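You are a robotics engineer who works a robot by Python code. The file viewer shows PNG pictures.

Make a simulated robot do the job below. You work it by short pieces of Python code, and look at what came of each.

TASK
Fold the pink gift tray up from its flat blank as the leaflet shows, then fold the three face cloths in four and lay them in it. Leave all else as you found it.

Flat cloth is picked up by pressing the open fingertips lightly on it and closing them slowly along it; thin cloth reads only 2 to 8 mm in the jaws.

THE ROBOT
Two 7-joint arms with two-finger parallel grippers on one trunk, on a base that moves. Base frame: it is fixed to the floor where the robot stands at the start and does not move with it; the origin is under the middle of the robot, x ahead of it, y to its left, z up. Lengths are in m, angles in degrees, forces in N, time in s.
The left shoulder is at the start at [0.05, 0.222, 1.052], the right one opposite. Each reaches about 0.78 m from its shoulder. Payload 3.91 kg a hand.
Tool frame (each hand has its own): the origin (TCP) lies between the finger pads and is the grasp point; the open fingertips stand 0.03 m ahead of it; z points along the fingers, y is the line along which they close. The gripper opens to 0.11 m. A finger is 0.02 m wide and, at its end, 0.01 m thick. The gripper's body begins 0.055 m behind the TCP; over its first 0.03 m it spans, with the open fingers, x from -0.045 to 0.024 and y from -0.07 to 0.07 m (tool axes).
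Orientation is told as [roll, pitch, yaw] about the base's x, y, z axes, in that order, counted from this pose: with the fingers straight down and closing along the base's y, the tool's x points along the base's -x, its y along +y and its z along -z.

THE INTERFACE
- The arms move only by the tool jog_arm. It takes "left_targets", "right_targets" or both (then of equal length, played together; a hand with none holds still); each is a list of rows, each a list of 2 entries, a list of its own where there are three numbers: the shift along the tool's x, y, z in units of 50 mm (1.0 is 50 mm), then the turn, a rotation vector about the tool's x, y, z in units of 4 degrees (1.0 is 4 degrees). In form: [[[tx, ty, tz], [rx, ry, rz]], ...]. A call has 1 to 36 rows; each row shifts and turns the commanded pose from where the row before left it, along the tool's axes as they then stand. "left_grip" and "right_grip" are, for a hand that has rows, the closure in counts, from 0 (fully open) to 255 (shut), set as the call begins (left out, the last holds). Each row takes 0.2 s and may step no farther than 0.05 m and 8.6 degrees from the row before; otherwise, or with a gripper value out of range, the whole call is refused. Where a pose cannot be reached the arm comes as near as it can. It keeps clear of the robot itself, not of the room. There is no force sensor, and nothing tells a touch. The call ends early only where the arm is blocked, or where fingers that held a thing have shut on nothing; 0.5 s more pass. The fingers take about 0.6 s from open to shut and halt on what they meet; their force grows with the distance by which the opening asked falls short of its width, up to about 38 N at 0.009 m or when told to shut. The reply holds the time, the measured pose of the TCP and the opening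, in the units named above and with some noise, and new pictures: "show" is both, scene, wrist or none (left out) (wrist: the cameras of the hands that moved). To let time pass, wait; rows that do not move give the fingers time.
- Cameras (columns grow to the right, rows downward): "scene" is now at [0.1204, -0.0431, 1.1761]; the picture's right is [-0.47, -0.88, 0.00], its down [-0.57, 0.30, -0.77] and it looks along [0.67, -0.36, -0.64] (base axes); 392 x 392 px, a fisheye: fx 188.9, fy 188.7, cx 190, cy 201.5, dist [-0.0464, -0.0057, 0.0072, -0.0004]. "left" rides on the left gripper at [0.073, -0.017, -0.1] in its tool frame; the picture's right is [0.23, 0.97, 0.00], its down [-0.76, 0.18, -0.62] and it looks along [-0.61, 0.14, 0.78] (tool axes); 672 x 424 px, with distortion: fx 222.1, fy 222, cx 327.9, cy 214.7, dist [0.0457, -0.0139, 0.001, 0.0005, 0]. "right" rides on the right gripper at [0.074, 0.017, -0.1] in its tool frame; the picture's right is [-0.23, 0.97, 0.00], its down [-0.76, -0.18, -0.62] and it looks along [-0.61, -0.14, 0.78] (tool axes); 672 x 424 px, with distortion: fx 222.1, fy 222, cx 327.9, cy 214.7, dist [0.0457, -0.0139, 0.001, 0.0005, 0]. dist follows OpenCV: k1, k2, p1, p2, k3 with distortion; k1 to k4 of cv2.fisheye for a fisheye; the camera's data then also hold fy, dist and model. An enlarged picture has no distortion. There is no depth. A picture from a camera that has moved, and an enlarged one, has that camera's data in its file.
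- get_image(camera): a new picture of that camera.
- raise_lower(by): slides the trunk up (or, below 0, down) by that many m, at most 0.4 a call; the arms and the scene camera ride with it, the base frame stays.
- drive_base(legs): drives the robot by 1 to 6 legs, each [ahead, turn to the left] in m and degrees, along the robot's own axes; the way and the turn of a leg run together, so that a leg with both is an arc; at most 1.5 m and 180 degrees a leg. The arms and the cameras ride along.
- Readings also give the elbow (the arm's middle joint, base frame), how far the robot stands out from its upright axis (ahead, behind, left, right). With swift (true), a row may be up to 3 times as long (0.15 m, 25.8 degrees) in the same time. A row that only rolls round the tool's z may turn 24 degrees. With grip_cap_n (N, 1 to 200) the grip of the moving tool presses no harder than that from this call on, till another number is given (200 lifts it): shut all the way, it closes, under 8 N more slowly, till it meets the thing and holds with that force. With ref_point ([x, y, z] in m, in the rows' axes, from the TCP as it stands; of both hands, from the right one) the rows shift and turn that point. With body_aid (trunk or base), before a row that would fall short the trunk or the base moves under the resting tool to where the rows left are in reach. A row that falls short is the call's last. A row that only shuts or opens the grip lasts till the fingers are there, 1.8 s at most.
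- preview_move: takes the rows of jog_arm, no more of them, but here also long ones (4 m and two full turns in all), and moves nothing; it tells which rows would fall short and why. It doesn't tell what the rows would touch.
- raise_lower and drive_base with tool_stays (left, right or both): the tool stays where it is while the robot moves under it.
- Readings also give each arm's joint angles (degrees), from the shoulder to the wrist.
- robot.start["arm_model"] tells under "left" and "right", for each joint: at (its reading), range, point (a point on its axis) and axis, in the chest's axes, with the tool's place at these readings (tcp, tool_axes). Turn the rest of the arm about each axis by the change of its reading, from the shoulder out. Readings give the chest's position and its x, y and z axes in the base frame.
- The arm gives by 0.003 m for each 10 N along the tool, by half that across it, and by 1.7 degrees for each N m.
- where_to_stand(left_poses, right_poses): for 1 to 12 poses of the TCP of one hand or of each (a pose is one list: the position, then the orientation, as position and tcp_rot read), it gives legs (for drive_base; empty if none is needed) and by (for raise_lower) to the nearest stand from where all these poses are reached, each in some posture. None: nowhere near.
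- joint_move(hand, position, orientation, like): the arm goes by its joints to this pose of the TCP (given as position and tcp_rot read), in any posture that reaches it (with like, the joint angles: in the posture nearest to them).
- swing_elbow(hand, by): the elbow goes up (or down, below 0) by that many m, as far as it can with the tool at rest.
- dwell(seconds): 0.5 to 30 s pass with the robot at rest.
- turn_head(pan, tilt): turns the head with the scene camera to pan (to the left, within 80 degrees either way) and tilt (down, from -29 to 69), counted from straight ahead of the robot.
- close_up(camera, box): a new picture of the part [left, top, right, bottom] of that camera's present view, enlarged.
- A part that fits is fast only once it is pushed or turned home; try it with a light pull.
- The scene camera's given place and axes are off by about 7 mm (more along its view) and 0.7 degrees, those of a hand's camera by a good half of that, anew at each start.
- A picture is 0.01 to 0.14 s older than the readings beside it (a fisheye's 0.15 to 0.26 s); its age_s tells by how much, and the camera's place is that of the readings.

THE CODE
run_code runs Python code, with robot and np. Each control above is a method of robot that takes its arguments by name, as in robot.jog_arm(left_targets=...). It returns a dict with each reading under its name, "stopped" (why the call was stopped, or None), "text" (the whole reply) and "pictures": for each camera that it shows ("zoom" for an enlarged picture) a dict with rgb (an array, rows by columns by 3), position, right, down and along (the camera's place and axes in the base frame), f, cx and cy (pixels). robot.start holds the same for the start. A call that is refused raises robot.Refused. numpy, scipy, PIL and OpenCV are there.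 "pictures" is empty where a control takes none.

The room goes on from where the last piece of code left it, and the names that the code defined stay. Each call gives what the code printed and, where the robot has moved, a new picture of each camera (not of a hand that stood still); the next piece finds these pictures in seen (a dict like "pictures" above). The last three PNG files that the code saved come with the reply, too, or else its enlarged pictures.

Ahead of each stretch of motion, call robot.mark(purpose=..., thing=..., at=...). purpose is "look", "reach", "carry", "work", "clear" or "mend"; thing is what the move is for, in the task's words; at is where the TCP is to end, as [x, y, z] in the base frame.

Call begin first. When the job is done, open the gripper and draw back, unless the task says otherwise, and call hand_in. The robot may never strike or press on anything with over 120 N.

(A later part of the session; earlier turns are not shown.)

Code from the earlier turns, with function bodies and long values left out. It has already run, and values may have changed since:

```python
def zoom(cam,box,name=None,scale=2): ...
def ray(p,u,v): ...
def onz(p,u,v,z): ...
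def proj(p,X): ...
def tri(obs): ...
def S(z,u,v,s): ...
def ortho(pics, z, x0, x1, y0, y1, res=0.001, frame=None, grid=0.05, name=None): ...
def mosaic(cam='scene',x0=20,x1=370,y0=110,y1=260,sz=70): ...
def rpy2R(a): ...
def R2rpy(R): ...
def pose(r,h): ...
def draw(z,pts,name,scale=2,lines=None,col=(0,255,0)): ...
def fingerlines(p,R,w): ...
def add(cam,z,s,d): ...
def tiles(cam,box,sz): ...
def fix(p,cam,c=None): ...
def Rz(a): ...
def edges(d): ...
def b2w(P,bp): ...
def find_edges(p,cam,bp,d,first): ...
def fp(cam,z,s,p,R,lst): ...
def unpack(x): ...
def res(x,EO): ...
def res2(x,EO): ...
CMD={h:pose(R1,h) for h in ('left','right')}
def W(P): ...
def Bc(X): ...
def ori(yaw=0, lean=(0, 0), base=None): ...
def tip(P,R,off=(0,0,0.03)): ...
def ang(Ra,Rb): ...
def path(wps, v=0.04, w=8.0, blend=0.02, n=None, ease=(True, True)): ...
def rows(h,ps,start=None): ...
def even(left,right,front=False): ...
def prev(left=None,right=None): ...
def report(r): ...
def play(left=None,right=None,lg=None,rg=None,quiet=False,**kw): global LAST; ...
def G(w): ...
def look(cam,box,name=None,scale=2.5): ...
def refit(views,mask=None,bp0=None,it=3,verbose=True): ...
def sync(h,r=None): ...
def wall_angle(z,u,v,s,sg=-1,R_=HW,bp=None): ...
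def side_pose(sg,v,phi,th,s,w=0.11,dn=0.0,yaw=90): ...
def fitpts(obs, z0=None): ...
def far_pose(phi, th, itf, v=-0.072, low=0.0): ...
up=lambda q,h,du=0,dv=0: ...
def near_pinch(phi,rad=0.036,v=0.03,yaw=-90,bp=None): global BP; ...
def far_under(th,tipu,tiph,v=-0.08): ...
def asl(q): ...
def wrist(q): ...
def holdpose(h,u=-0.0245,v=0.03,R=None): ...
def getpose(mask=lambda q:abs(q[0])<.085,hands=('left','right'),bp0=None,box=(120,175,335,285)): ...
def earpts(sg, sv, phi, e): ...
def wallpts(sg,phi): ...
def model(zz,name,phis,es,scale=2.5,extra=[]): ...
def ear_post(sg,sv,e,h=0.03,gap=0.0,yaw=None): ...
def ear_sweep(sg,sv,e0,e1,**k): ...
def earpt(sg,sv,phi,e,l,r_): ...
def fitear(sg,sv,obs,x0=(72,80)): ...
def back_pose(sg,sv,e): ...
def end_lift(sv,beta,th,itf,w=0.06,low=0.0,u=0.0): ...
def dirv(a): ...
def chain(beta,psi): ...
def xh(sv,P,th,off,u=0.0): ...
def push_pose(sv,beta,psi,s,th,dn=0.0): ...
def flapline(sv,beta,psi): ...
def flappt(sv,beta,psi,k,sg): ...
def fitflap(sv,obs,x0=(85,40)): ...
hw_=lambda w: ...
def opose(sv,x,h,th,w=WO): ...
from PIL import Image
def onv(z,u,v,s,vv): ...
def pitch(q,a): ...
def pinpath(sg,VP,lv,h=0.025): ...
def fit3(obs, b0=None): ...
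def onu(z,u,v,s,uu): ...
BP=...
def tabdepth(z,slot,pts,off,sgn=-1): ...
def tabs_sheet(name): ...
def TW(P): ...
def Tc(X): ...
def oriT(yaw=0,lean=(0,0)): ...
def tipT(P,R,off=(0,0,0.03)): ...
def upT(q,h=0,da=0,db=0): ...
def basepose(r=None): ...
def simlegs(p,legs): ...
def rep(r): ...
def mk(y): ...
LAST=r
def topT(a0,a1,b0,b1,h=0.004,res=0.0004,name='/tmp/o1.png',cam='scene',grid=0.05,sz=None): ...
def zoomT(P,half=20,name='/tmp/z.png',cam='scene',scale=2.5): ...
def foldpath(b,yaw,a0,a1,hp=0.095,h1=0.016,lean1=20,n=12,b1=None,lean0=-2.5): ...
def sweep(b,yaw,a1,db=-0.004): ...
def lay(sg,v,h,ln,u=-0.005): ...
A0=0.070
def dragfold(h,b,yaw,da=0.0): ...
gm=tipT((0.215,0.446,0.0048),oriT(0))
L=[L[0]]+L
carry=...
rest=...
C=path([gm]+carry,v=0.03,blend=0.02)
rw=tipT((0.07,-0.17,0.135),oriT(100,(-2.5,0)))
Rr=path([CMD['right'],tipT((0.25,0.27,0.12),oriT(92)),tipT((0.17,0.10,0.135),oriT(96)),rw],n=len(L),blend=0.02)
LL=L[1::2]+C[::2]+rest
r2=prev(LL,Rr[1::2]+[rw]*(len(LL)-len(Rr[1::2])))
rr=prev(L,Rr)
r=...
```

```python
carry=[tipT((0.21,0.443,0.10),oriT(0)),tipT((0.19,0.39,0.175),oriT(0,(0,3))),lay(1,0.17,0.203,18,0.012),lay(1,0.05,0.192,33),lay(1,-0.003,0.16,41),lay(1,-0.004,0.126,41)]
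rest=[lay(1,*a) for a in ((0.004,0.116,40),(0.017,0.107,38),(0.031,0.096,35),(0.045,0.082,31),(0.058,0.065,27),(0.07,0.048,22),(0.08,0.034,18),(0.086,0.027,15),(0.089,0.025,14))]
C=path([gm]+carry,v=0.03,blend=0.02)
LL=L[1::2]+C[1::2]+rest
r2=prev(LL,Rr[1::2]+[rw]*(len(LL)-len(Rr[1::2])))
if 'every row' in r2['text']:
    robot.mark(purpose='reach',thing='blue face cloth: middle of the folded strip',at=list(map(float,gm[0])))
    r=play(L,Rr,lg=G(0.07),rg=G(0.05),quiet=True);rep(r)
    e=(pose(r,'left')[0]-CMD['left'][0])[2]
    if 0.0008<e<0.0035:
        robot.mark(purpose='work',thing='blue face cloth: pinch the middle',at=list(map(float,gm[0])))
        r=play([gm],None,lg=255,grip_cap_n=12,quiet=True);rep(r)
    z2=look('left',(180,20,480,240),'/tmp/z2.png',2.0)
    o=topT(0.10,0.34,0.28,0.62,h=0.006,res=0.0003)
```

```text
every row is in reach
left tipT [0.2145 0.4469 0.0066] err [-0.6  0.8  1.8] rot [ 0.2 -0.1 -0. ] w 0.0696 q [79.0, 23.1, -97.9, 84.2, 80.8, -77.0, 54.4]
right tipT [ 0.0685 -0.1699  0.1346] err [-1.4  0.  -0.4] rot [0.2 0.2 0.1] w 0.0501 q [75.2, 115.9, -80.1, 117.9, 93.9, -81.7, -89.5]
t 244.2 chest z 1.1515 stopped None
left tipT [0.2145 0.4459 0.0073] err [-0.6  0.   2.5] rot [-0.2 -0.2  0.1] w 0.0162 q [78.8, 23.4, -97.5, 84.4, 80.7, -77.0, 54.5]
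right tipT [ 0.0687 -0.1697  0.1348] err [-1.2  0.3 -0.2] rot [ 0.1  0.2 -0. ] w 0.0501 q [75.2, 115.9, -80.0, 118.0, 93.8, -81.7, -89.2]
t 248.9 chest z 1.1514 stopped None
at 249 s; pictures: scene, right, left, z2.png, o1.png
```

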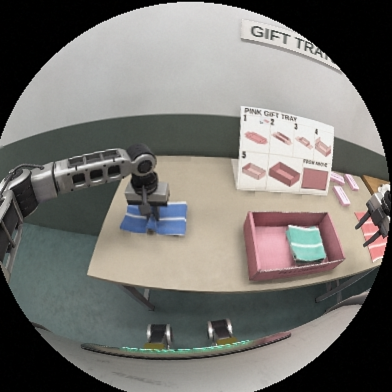

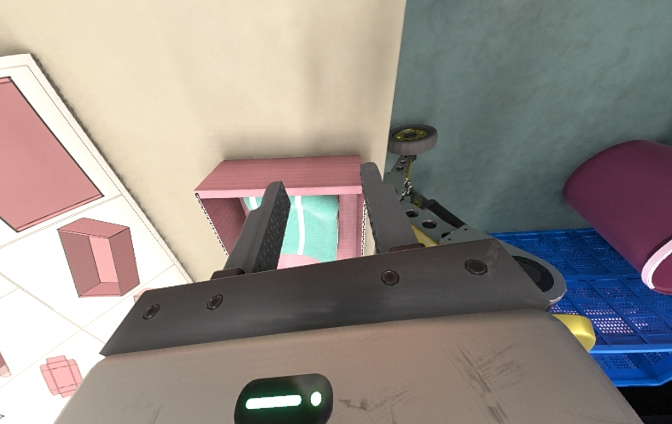

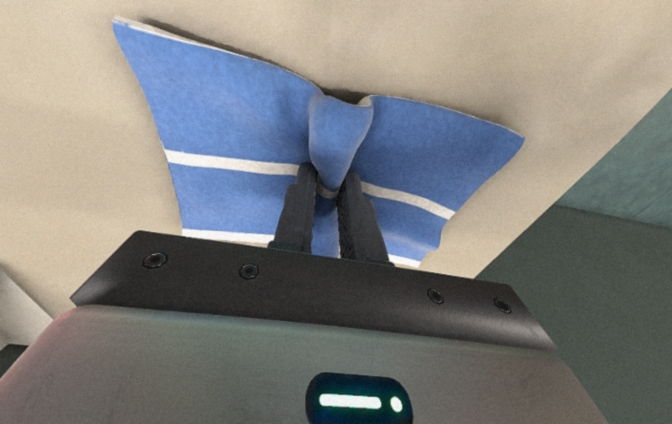

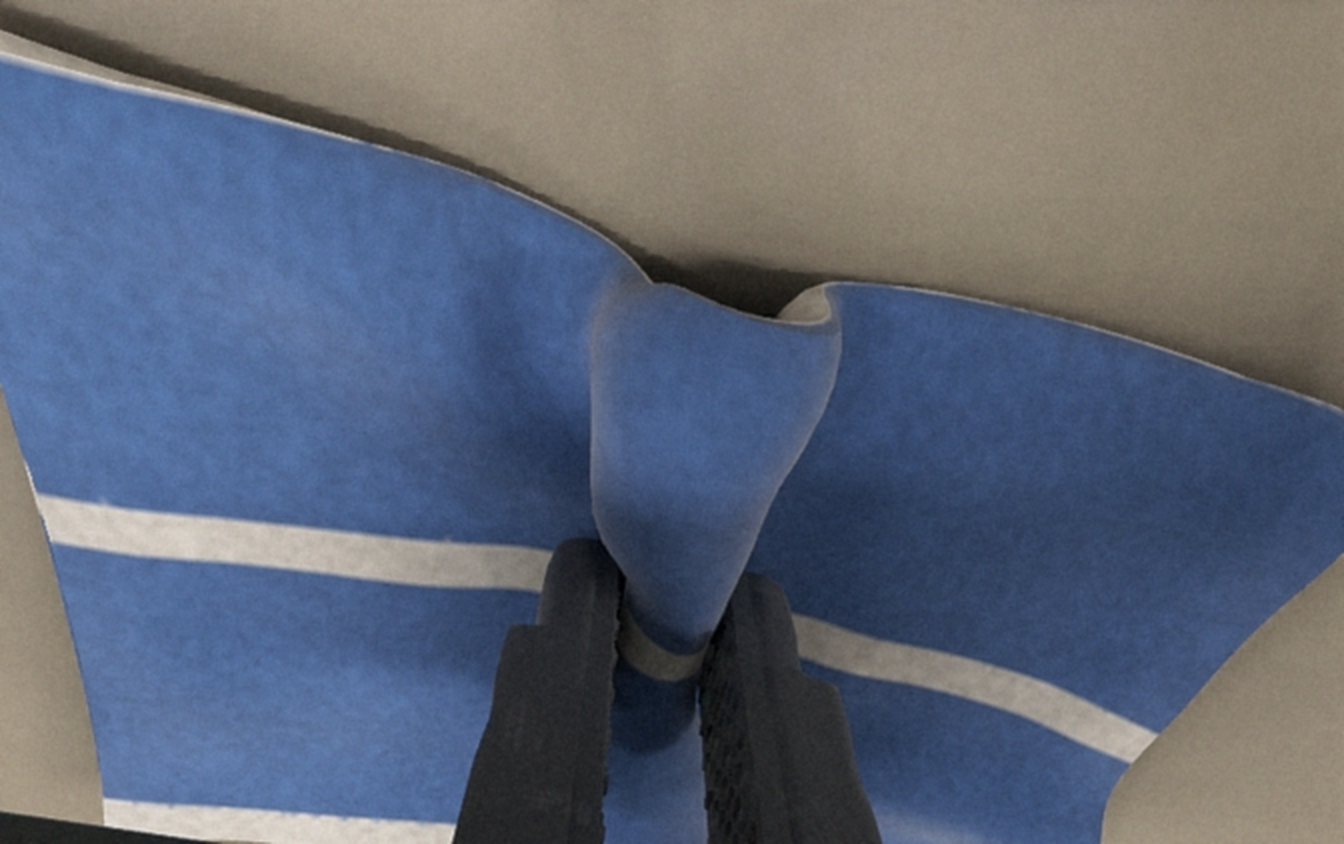

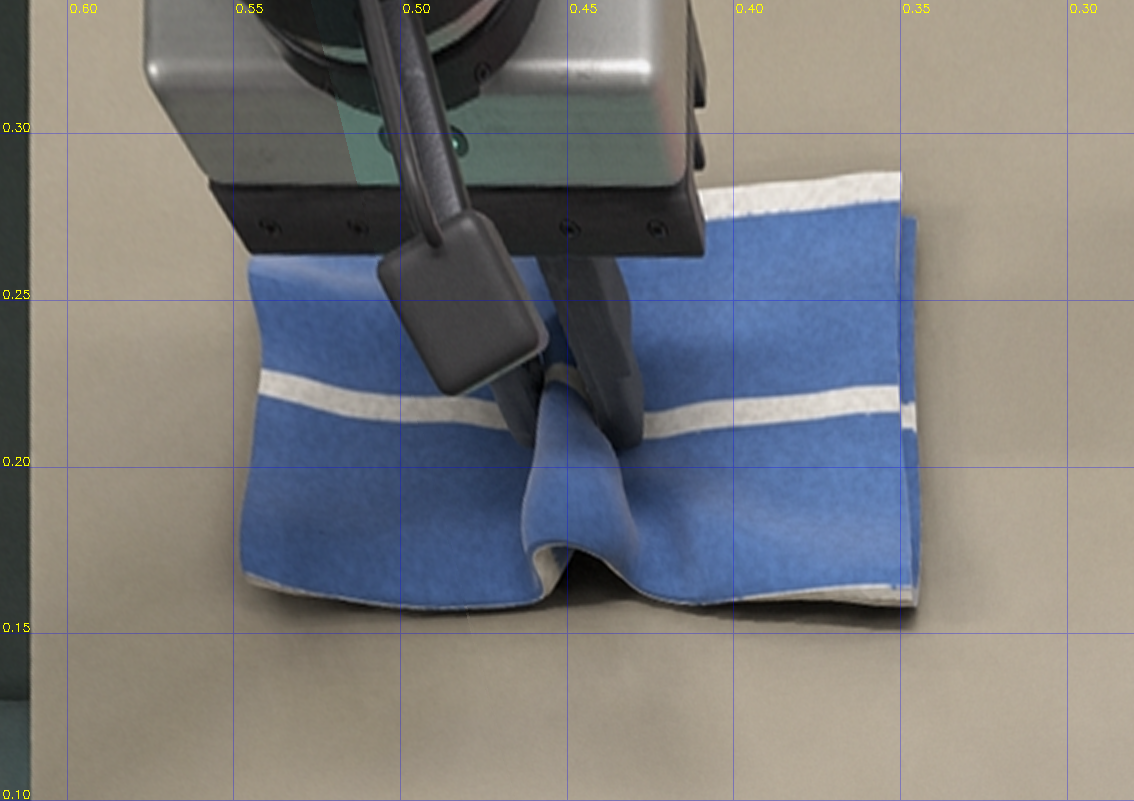

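```python
robot.mark(purpose='carry',thing='blue face cloth: folded in four, into the tray',at=list(map(float,rest[-1][0])))
r=play(C,None,quiet=True);rep(r)
z=zoomT((0.12,0.02,0.06),45,'/tmp/z.png')
z2=look('left',(150,20,470,240),'/tmp/z2.png',2.0)
```

```text
left tipT [0.1133 0.0171 0.1291] err [-0.  -0.2  0.4] rot [0.2 0.  0.1] w 0.0108 q [77.2, -19.8, -88.5, 72.5, 80.8, -51.3, 83.8]
right tipT [ 0.0693 -0.1704  0.135 ] err [-0.6 -0.4  0. ] rot [0.1 0.2 0.1] w 0.0501 q [75.3, 115.9, -80.0, 117.8, 93.8, -81.9, -89.4]
t 253.8 chest z 1.1512 stopped None
at 254 s; pictures: scene, left, z.png, z2.png
```

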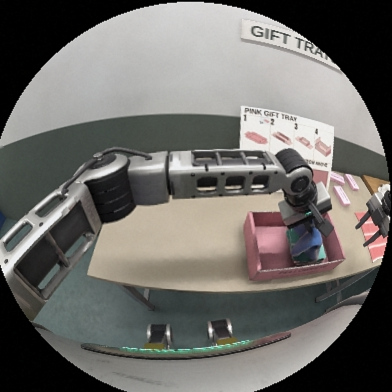

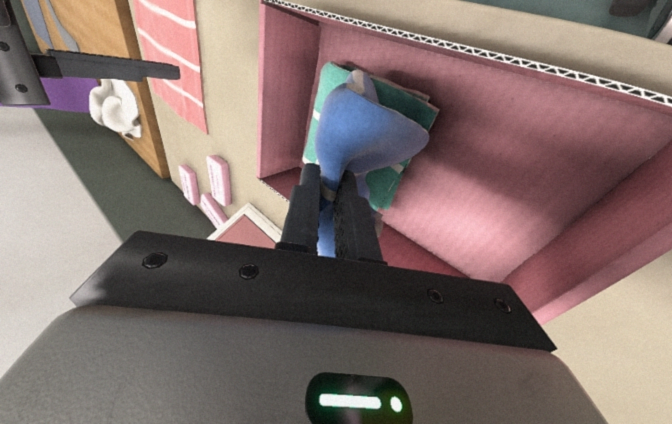

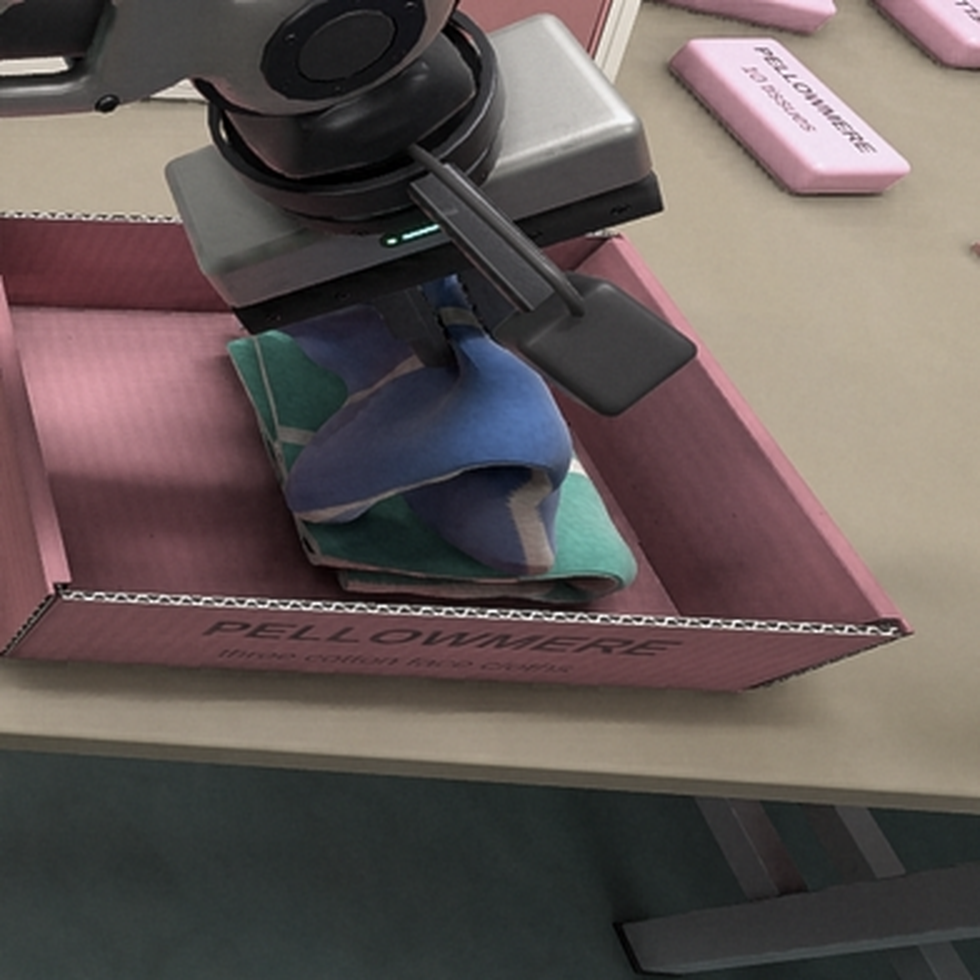

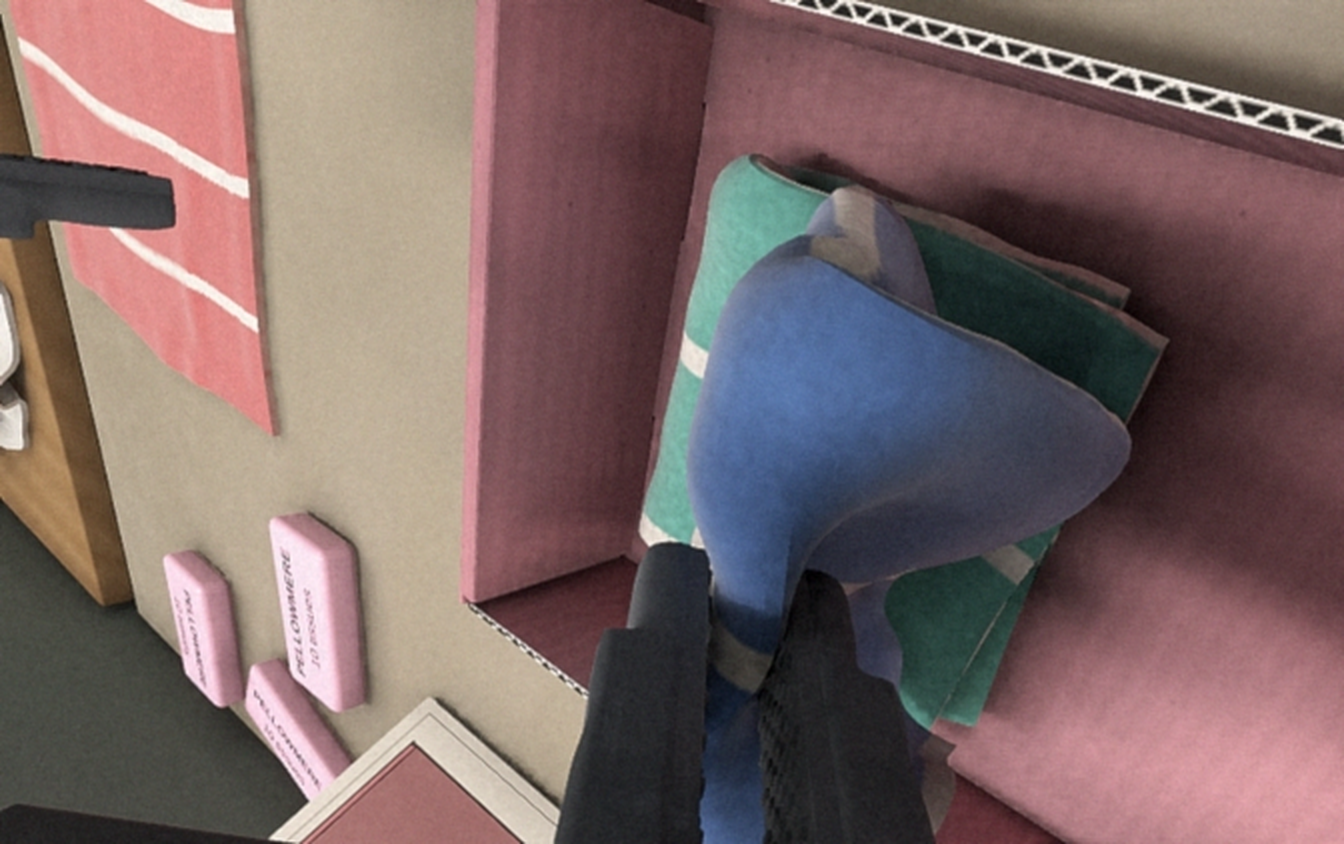

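```python
z1=look('right',(200,140,400,290),'/tmp/z1.png',2.0)
z=zoomT((0.125,0.02,0.08),24,'/tmp/z.png')
z2=look('left',(280,130,440,280),'/tmp/z2.png',2.0)
for n_ in ('z','z2'):
    im=np.array(Image.open(f'/tmp/{n_}.png')).astype(float);Image.fromarray(np.clip((im/255)**0.7*300,0,255).astype(np.uint8)).save(f'/tmp/{n_}.png')
```

```text
at 254 s; pictures: z1.png, z.png, z2.png
```

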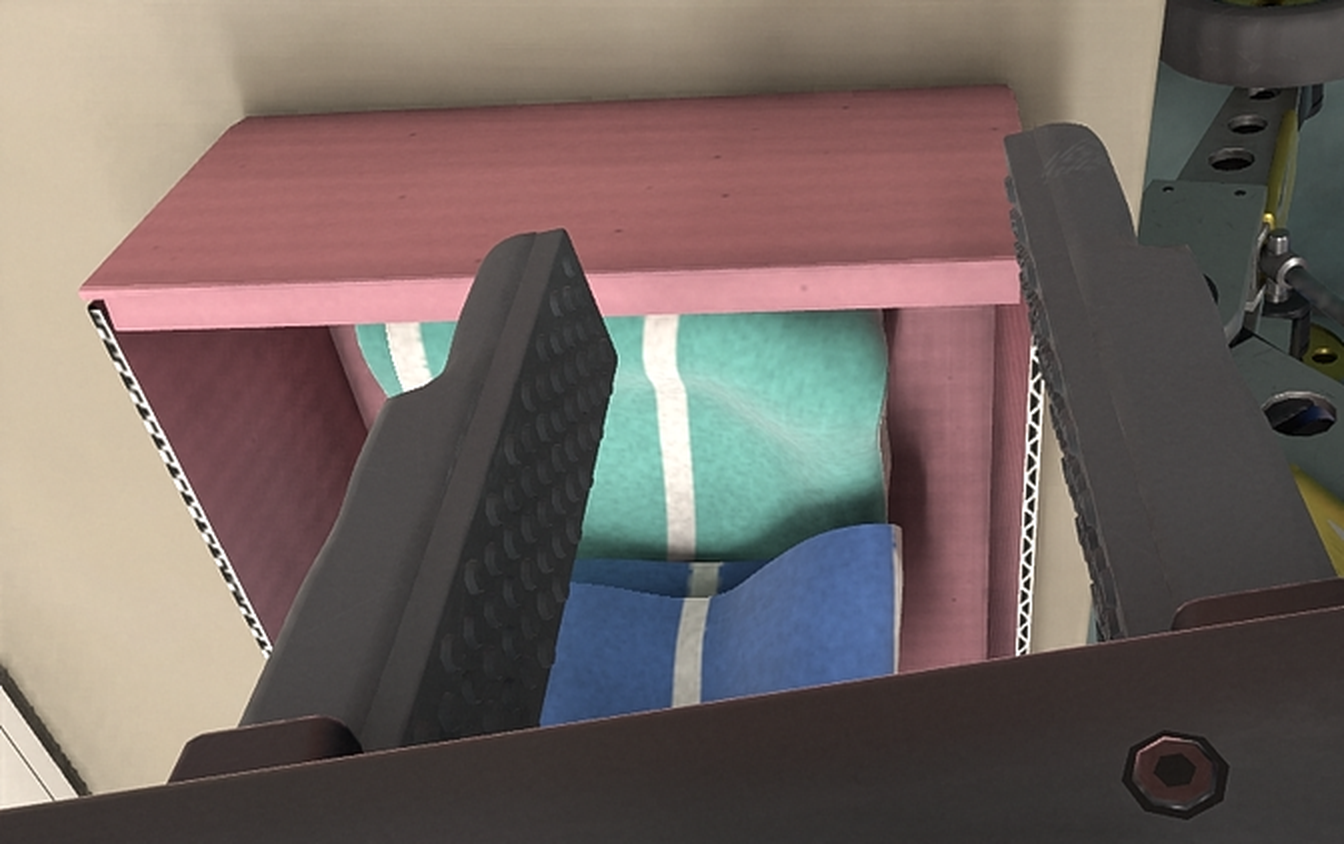

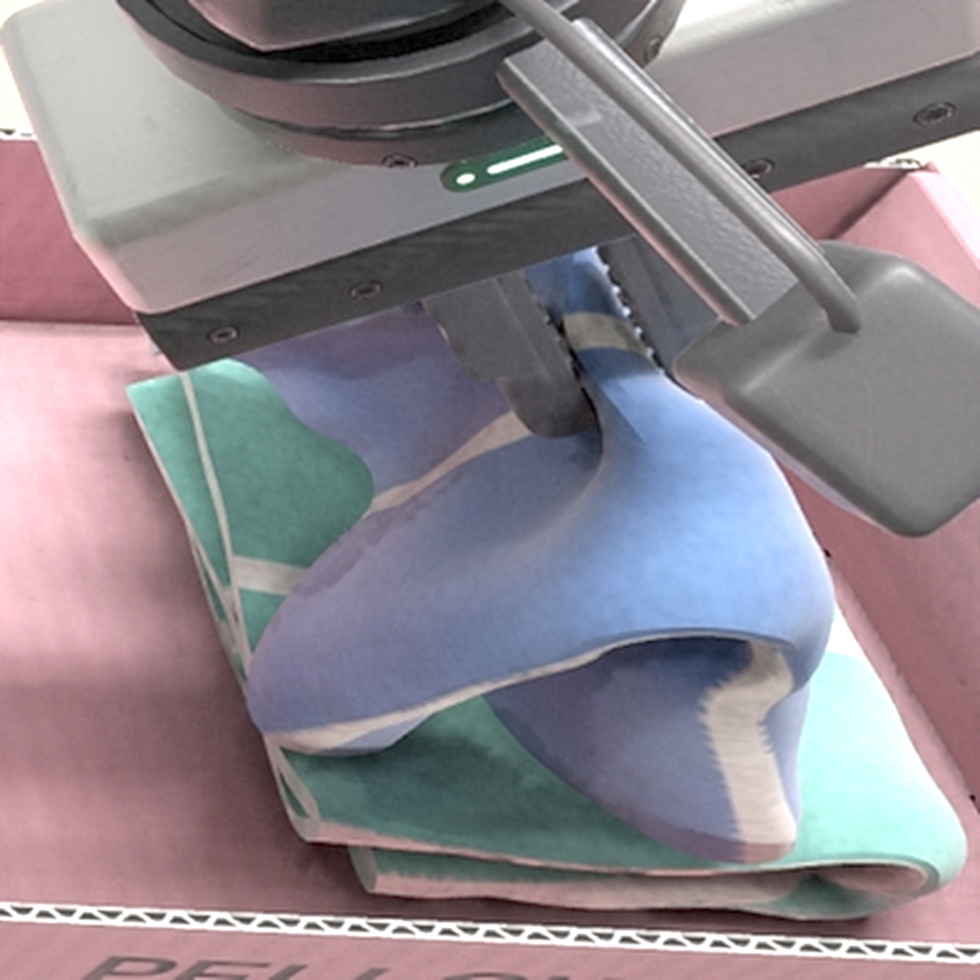

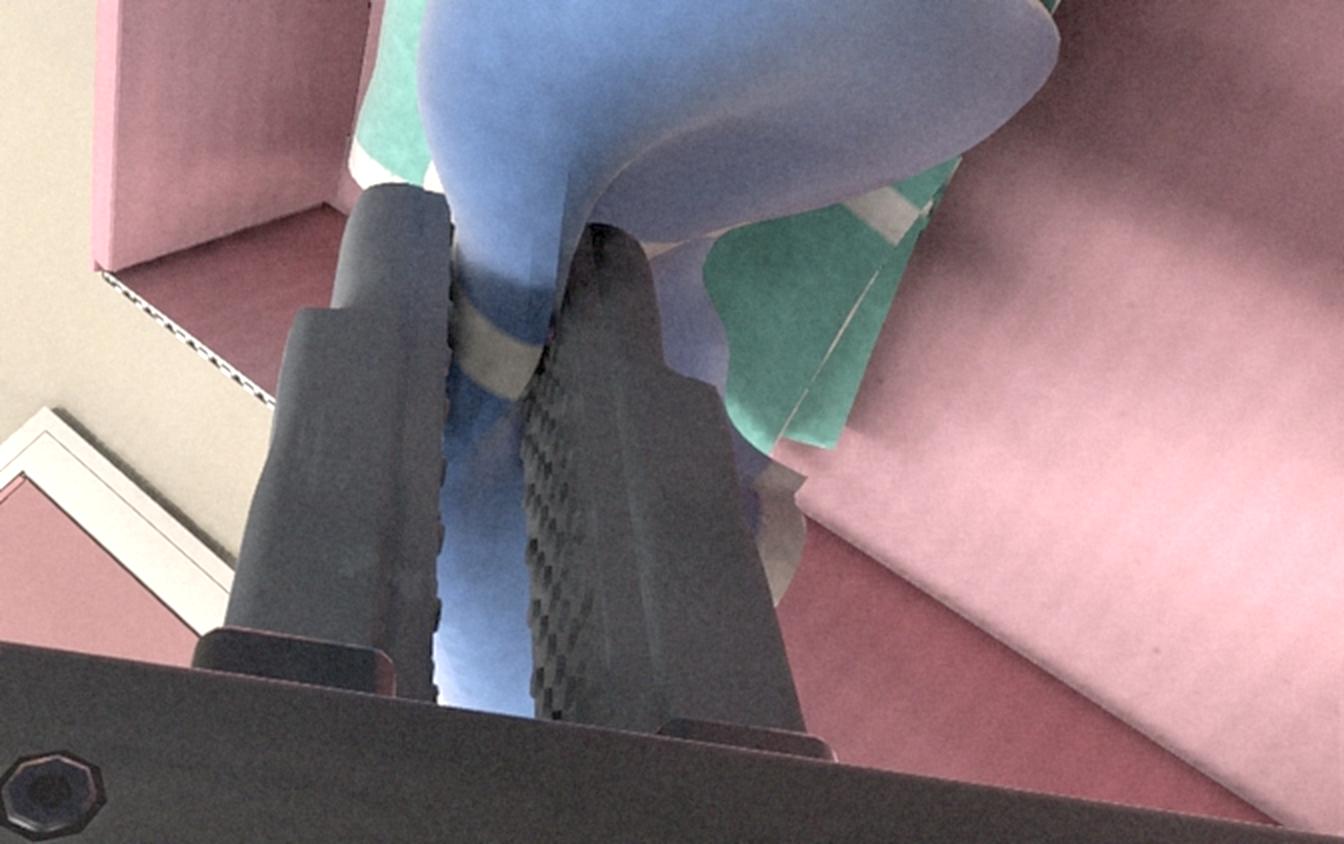

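```python
for nm,a,b in (('lead near corner',(255,718),(1058,35)),('lead mid end',(372,505),(706,250))):
    X,e=tri([S(z,*a,2.5),S(z2,*b,2)]);print(nm,Bc(X),e)
print('far corner ray',[Bc(onz(*S(z2,803,520,2),BP[2]+h)).round(3) for h in (0.02,0.03,0.04,0.05,0.06)])
print('green corners',[Bc(onz(*S(z,u,v,2.5),BP[2]+h)).round(3) for u,v,h in ((130,385,0.015),(310,835,0.018),(375,890,0.004),(960,860,0.015))])
for v_,ln,h in ((-0.03,50,0.125),(-0.045,55,0.125),(-0.05,60,0.12),(-0.06,62,0.12)):
    print(v_,ln,end=' ');prev(path([CMD['left'],lay(1,v_,h,ln)],n=4),None)
```

```text
lead near corner [-0.0303  0.0202  0.0267] [0.0017, 0.0017]
lead mid end [ 0.0235 -0.0217  0.0293] [0.0027, 0.0027]
far corner ray [array([0.073, 0.016, 0.02 ]), array([0.066, 0.018, 0.03 ]), array([0.059, 0.021, 0.04 ]), array([0.052, 0.023, 0.05 ]), array([0.045, 0.025, 0.06 ])]
green corners [array([0.059, 0.013, 0.015]), array([-0.049,  0.014,  0.018]), array([-0.055, -0.004,  0.004]), array([-0.048, -0.118,  0.015])]
-0.03 50 every row is in reach
-0.045 55 every row is in reach
-0.05 60 every row is in reach
-0.06 62 every row is in reach
at 254 s; pictures: scene
```

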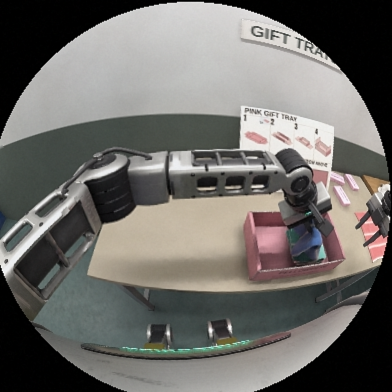

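```python
runin=[lay(1,*a) for a in ((-0.012,0.131,44),(-0.027,0.135,50),(-0.042,0.134,55),(-0.05,0.129,58),(-0.048,0.122,58))]
rest=[lay(1,*a) for a in ((-0.036,0.114,55),(-0.02,0.106,51),(-0.003,0.097,46),(0.014,0.087,41),(0.03,0.076,36),(0.046,0.063,30),(0.06,0.05,25),(0.073,0.038,20),(0.084,0.029,16),(0.090,0.026,14))]
rr=prev(runin+rest,None)
if 'every row' in rr['text']:
    robot.mark(purpose='carry',thing='blue face cloth: lay it in the tray',at=list(map(float,rest[-1][0])))
    r=play(runin+rest,None,quiet=True);rep(r)
    z=zoomT((0.12,0.04,0.03),45,'/tmp/z.png')
    z2=look('left',(110,0,470,240),'/tmp/z2.png',2.0)
```

```text
every row is in reach
left tipT [0.1111 0.1109 0.0289] err [-0.  -0.1  0.1] rot [-0.2 -0.1  0.1] w 0.0093 q [77.2, -19.8, -99.0, 70.4, 81.4, -67.5, 84.7]
right tipT [ 0.0693 -0.1704  0.1351] err [-0.6 -0.4  0.1] rot [ 0.1  0.2 -0. ] w 0.0501 q [75.3, 115.8, -79.9, 117.8, 93.8, -81.9, -89.4]
t 257.5 chest z 1.1511 stopped None
at 258 s; pictures: scene, left, z.png, z2.png
```

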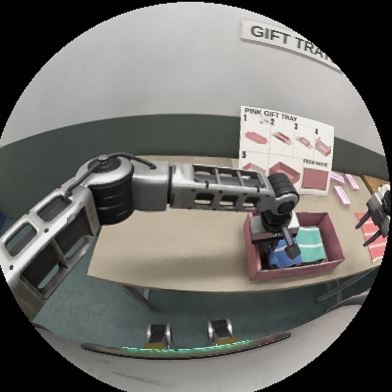

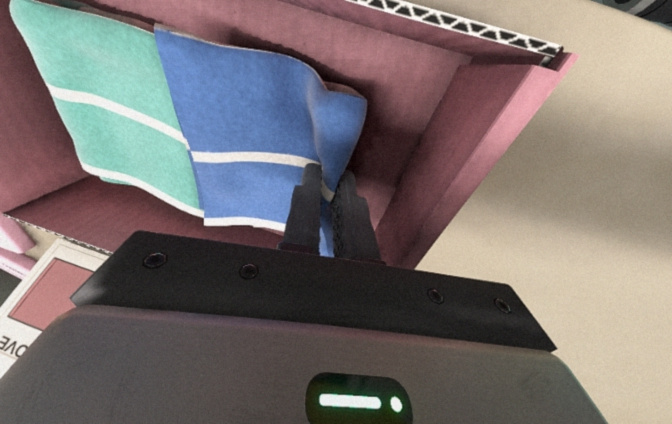

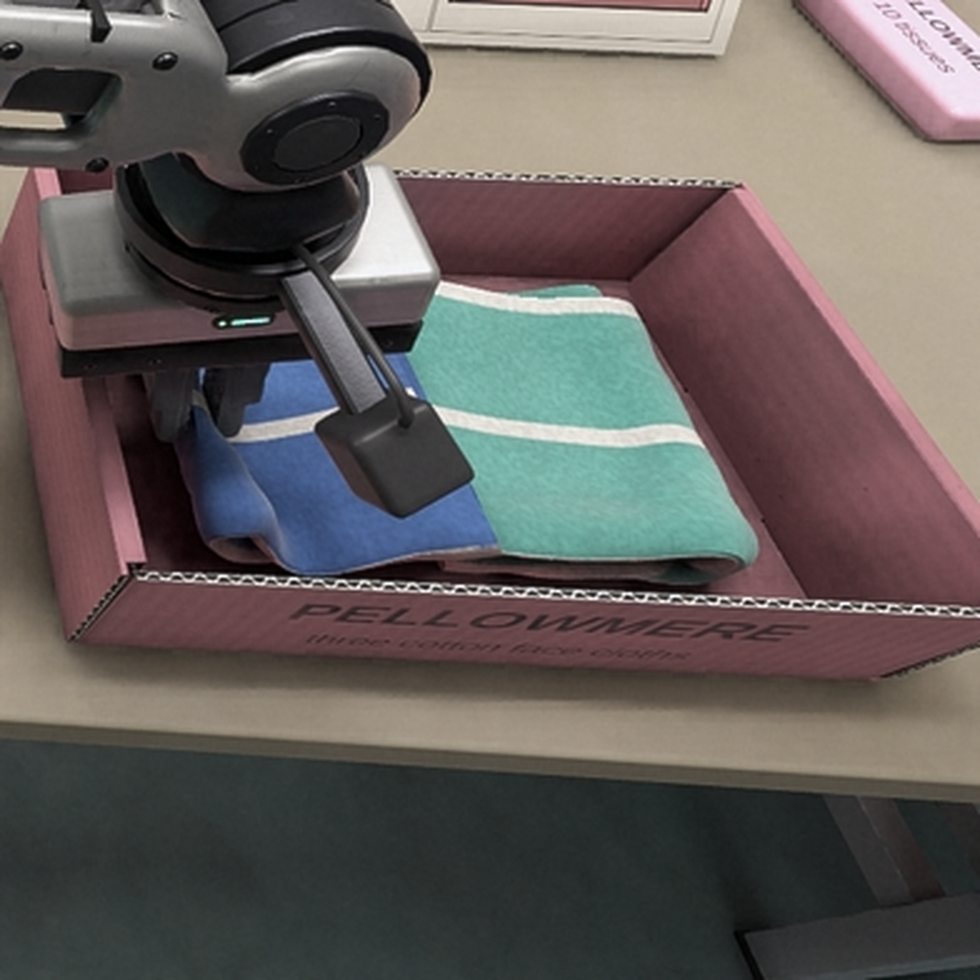

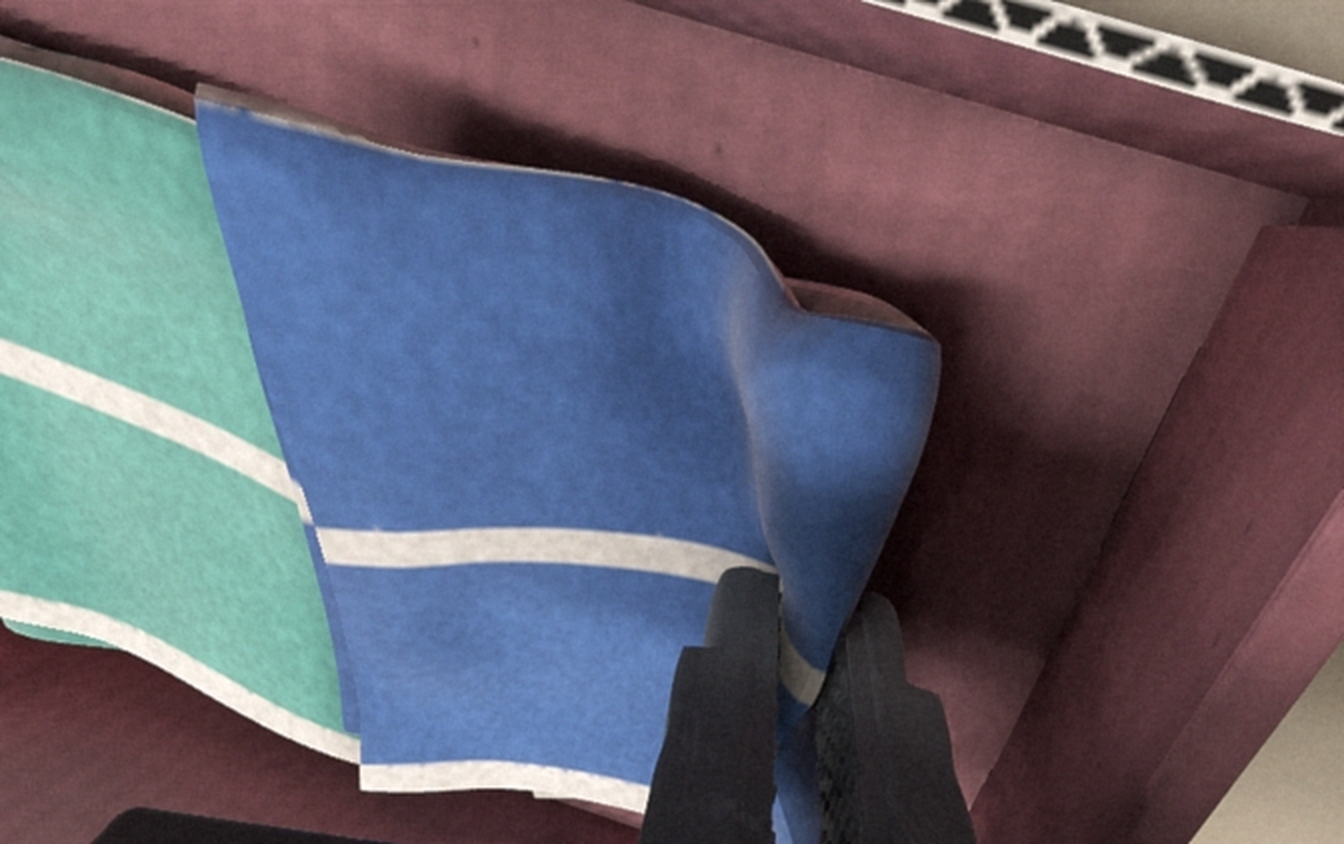

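```python
out=[lay(1,*a) for a in ((0.092,0.027,12),(0.095,0.033,9),(0.097,0.049,6),(0.097,0.073,3),(0.097,0.10,1),(0.10,0.118,0))]
robot.mark(purpose='clear',thing='blue face cloth',at=list(map(float,out[-1][0])))
r=play(out,None,lg=G(0.032),quiet=True);rep(r)
z=zoomT((0.10,0.06,0.03),32,'/tmp/z.png')
z2=look('left',(150,20,390,190),'/tmp/z2.png',2.0)
z1=look('right',(380,60,671,330),'/tmp/z1.png',2.0)
```

```text
left tipT [0.1119 0.1195 0.0493] err [  1.    1.9 -71.7] rot [-6.7 -0.2  0.2] w 0.0324 q [71.4, -23.4, -88.1, 66.1, 71.6, -84.9, 82.2]
right tipT [ 0.0694 -0.1703  0.1352] err [-0.5 -0.3  0.2] rot [ 0.1  0.2 -0. ] w 0.0501 q [75.3, 115.8, -80.0, 117.8, 93.8, -81.9, -89.4]
t 259.0 chest z 1.1513 stopped None
at 259 s; pictures: scene, left, z.png, z2.png, z1.png
```

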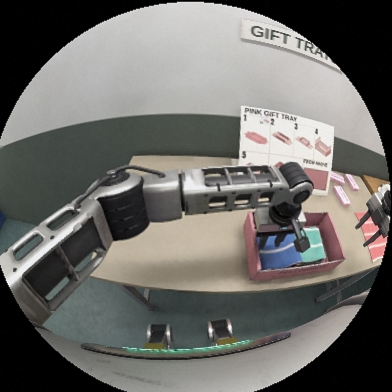

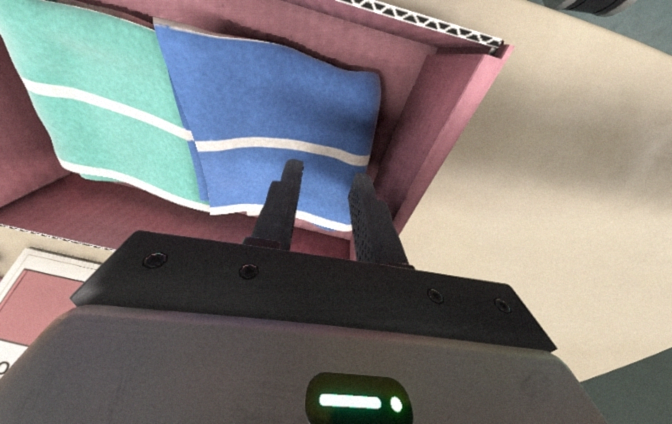

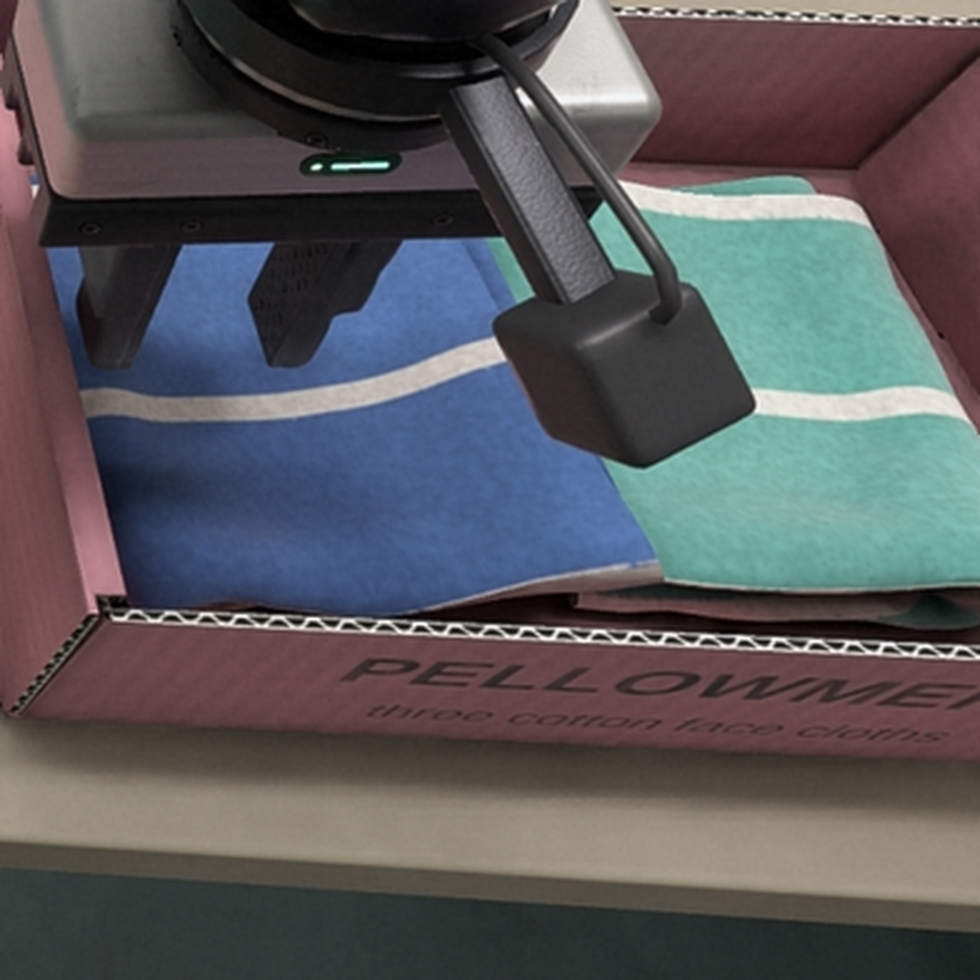

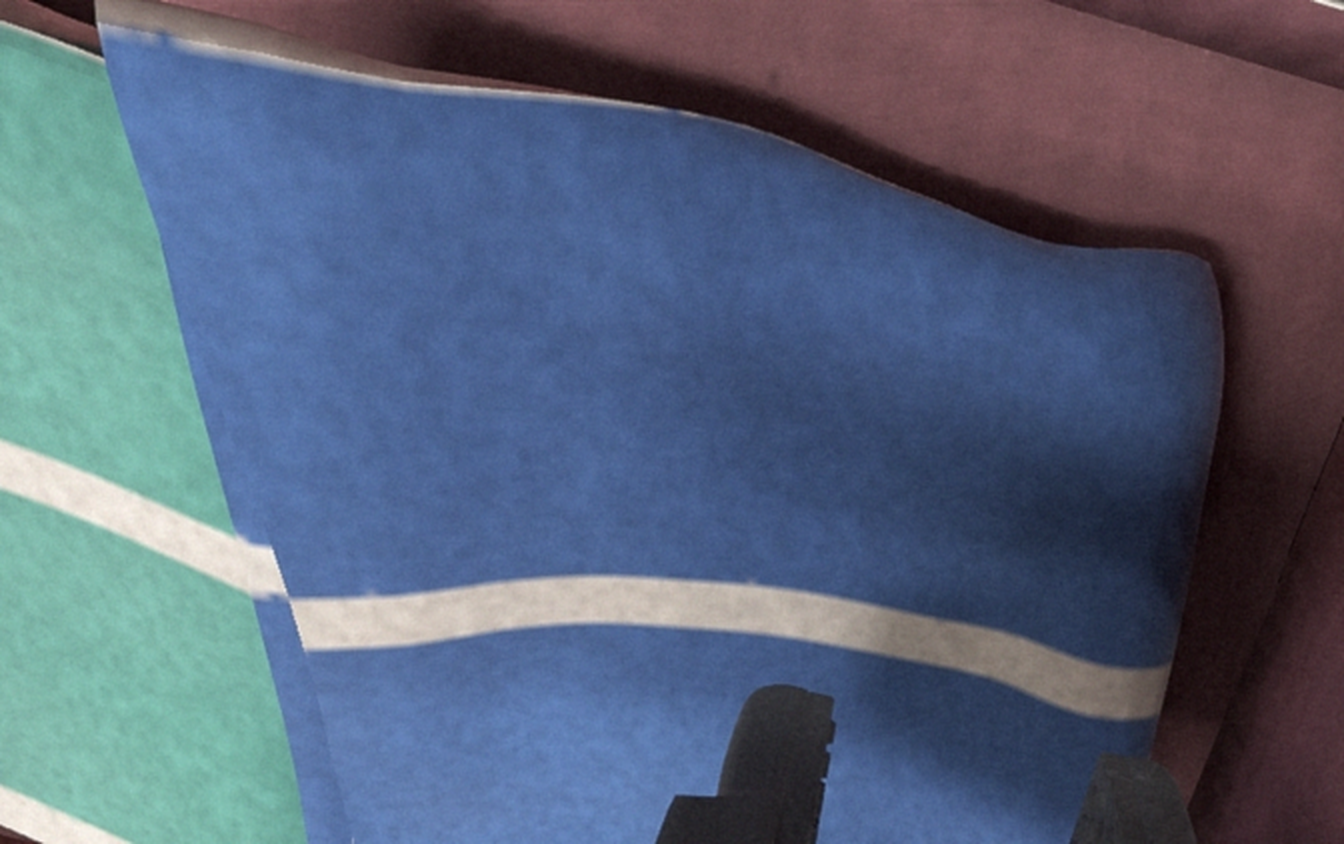

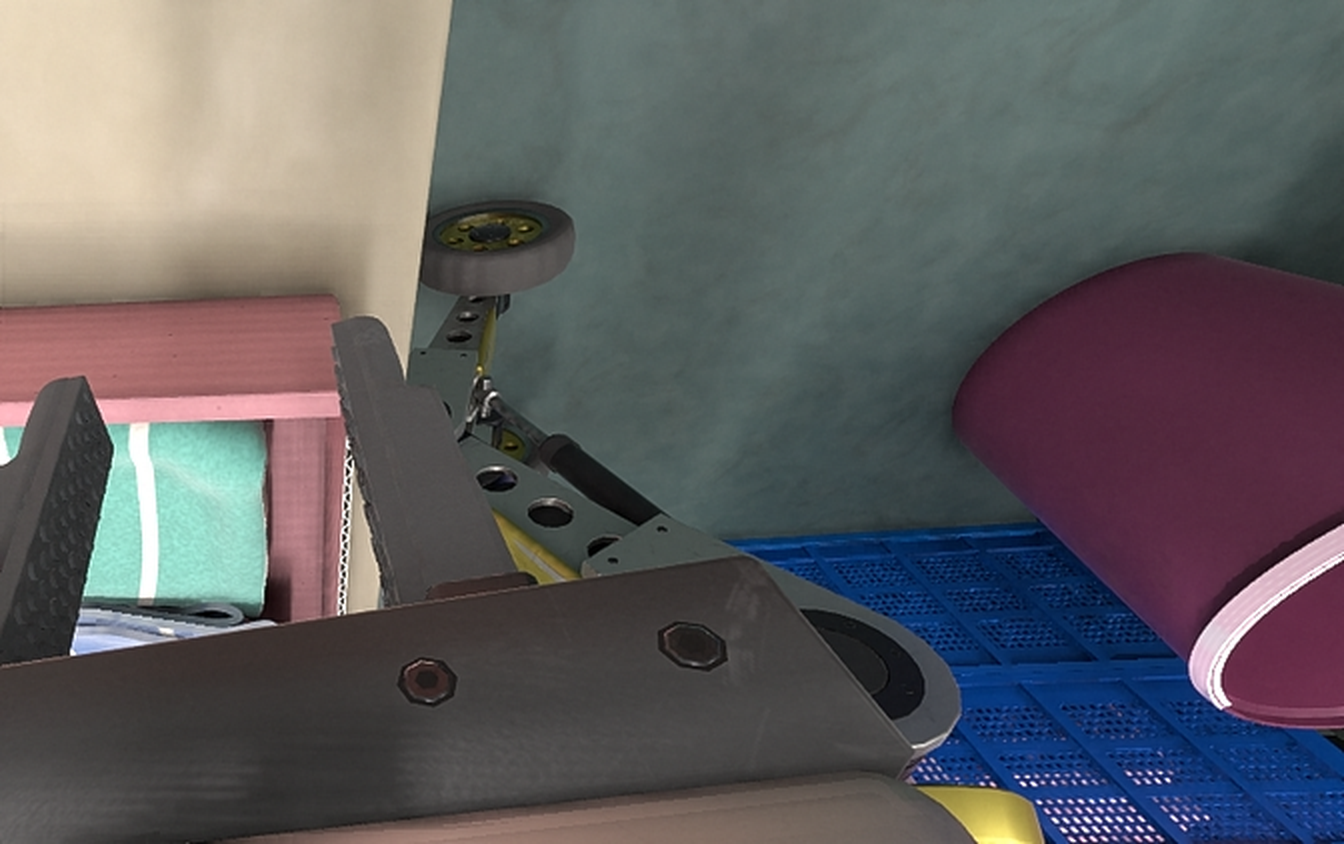

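```python
sync('left');print(LAST['text'][:600])
for nm,(u,v) in {'bin left':(955,410),'bin top':(1190,255),'bin mid':(1030,305),'crate l':(730,540),'crate r':(1035,522),'wheel':(495,245)}.items():
    print(nm,Tc(onz(*S(z1,u,v,2),0.0 if nm!='wheel' else 0.08)).round(3))
print('bin rim',[Tc(onz(*S(z1,1190,660,2),h)).round(2) for h in (0.3,0.4,0.5,0.6)])
z3=look('right',(335,225,425,275),'/tmp/z3.png',2.0)
z4=look('left',(140,0,300,100),'/tmp/z4.png',2.0)
z5=look('left',(190,170,370,260),'/tmp/z5.png',2.0)
```

```text
clock: 259.0
left_position: [0.5919, -0.1708, 0.8795]
left_tcp_rot: [-6.7, 0.0, -10.6]
left_gripper_width: 0.0324
left_joint angles: [71.4, -23.4, -88.1, 66.1, 71.6, -84.9, 82.2]
left_elbow: [0.591, 0.14, 1.067]
left hand out of reach, approached as far as the arm can: row 3 (row 3: joint 2 at its end (1 is at the shoulder); short by 0.004 m and 1.0 degrees)
right_position: [0.4874, -0.4483, 0.9656]
right_tcp_rot: [-2.3, 0.3, 87.8]
right_gripper_width: 0.0501
right_joint angles: [75.3, 115.8, -80.0, 117.8, 93.8, -81.9, -89.4]
right_elbow: [0.194, -0.419, 1.183]
left joints allow a turn about t
bin left [-1.113  0.464 -0.8  ]
bin top [-1.29   0.199 -0.8  ]
bin mid [-1.114  0.272 -0.8  ]
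crate l [-0.856  0.766 -0.8  ]
crate r [-1.405  0.725 -0.8  ]
wheel [-0.256  0.122 -0.72 ]
bin rim [array([-1.42,  0.76, -0.5 ]), array([-1.23,  0.62, -0.4 ]), array([-1.03,  0.49, -0.3 ]), array([-0.84,  0.36, -0.2 ])]
at 259 s; pictures: z3.png, z4.png, z5.png
```

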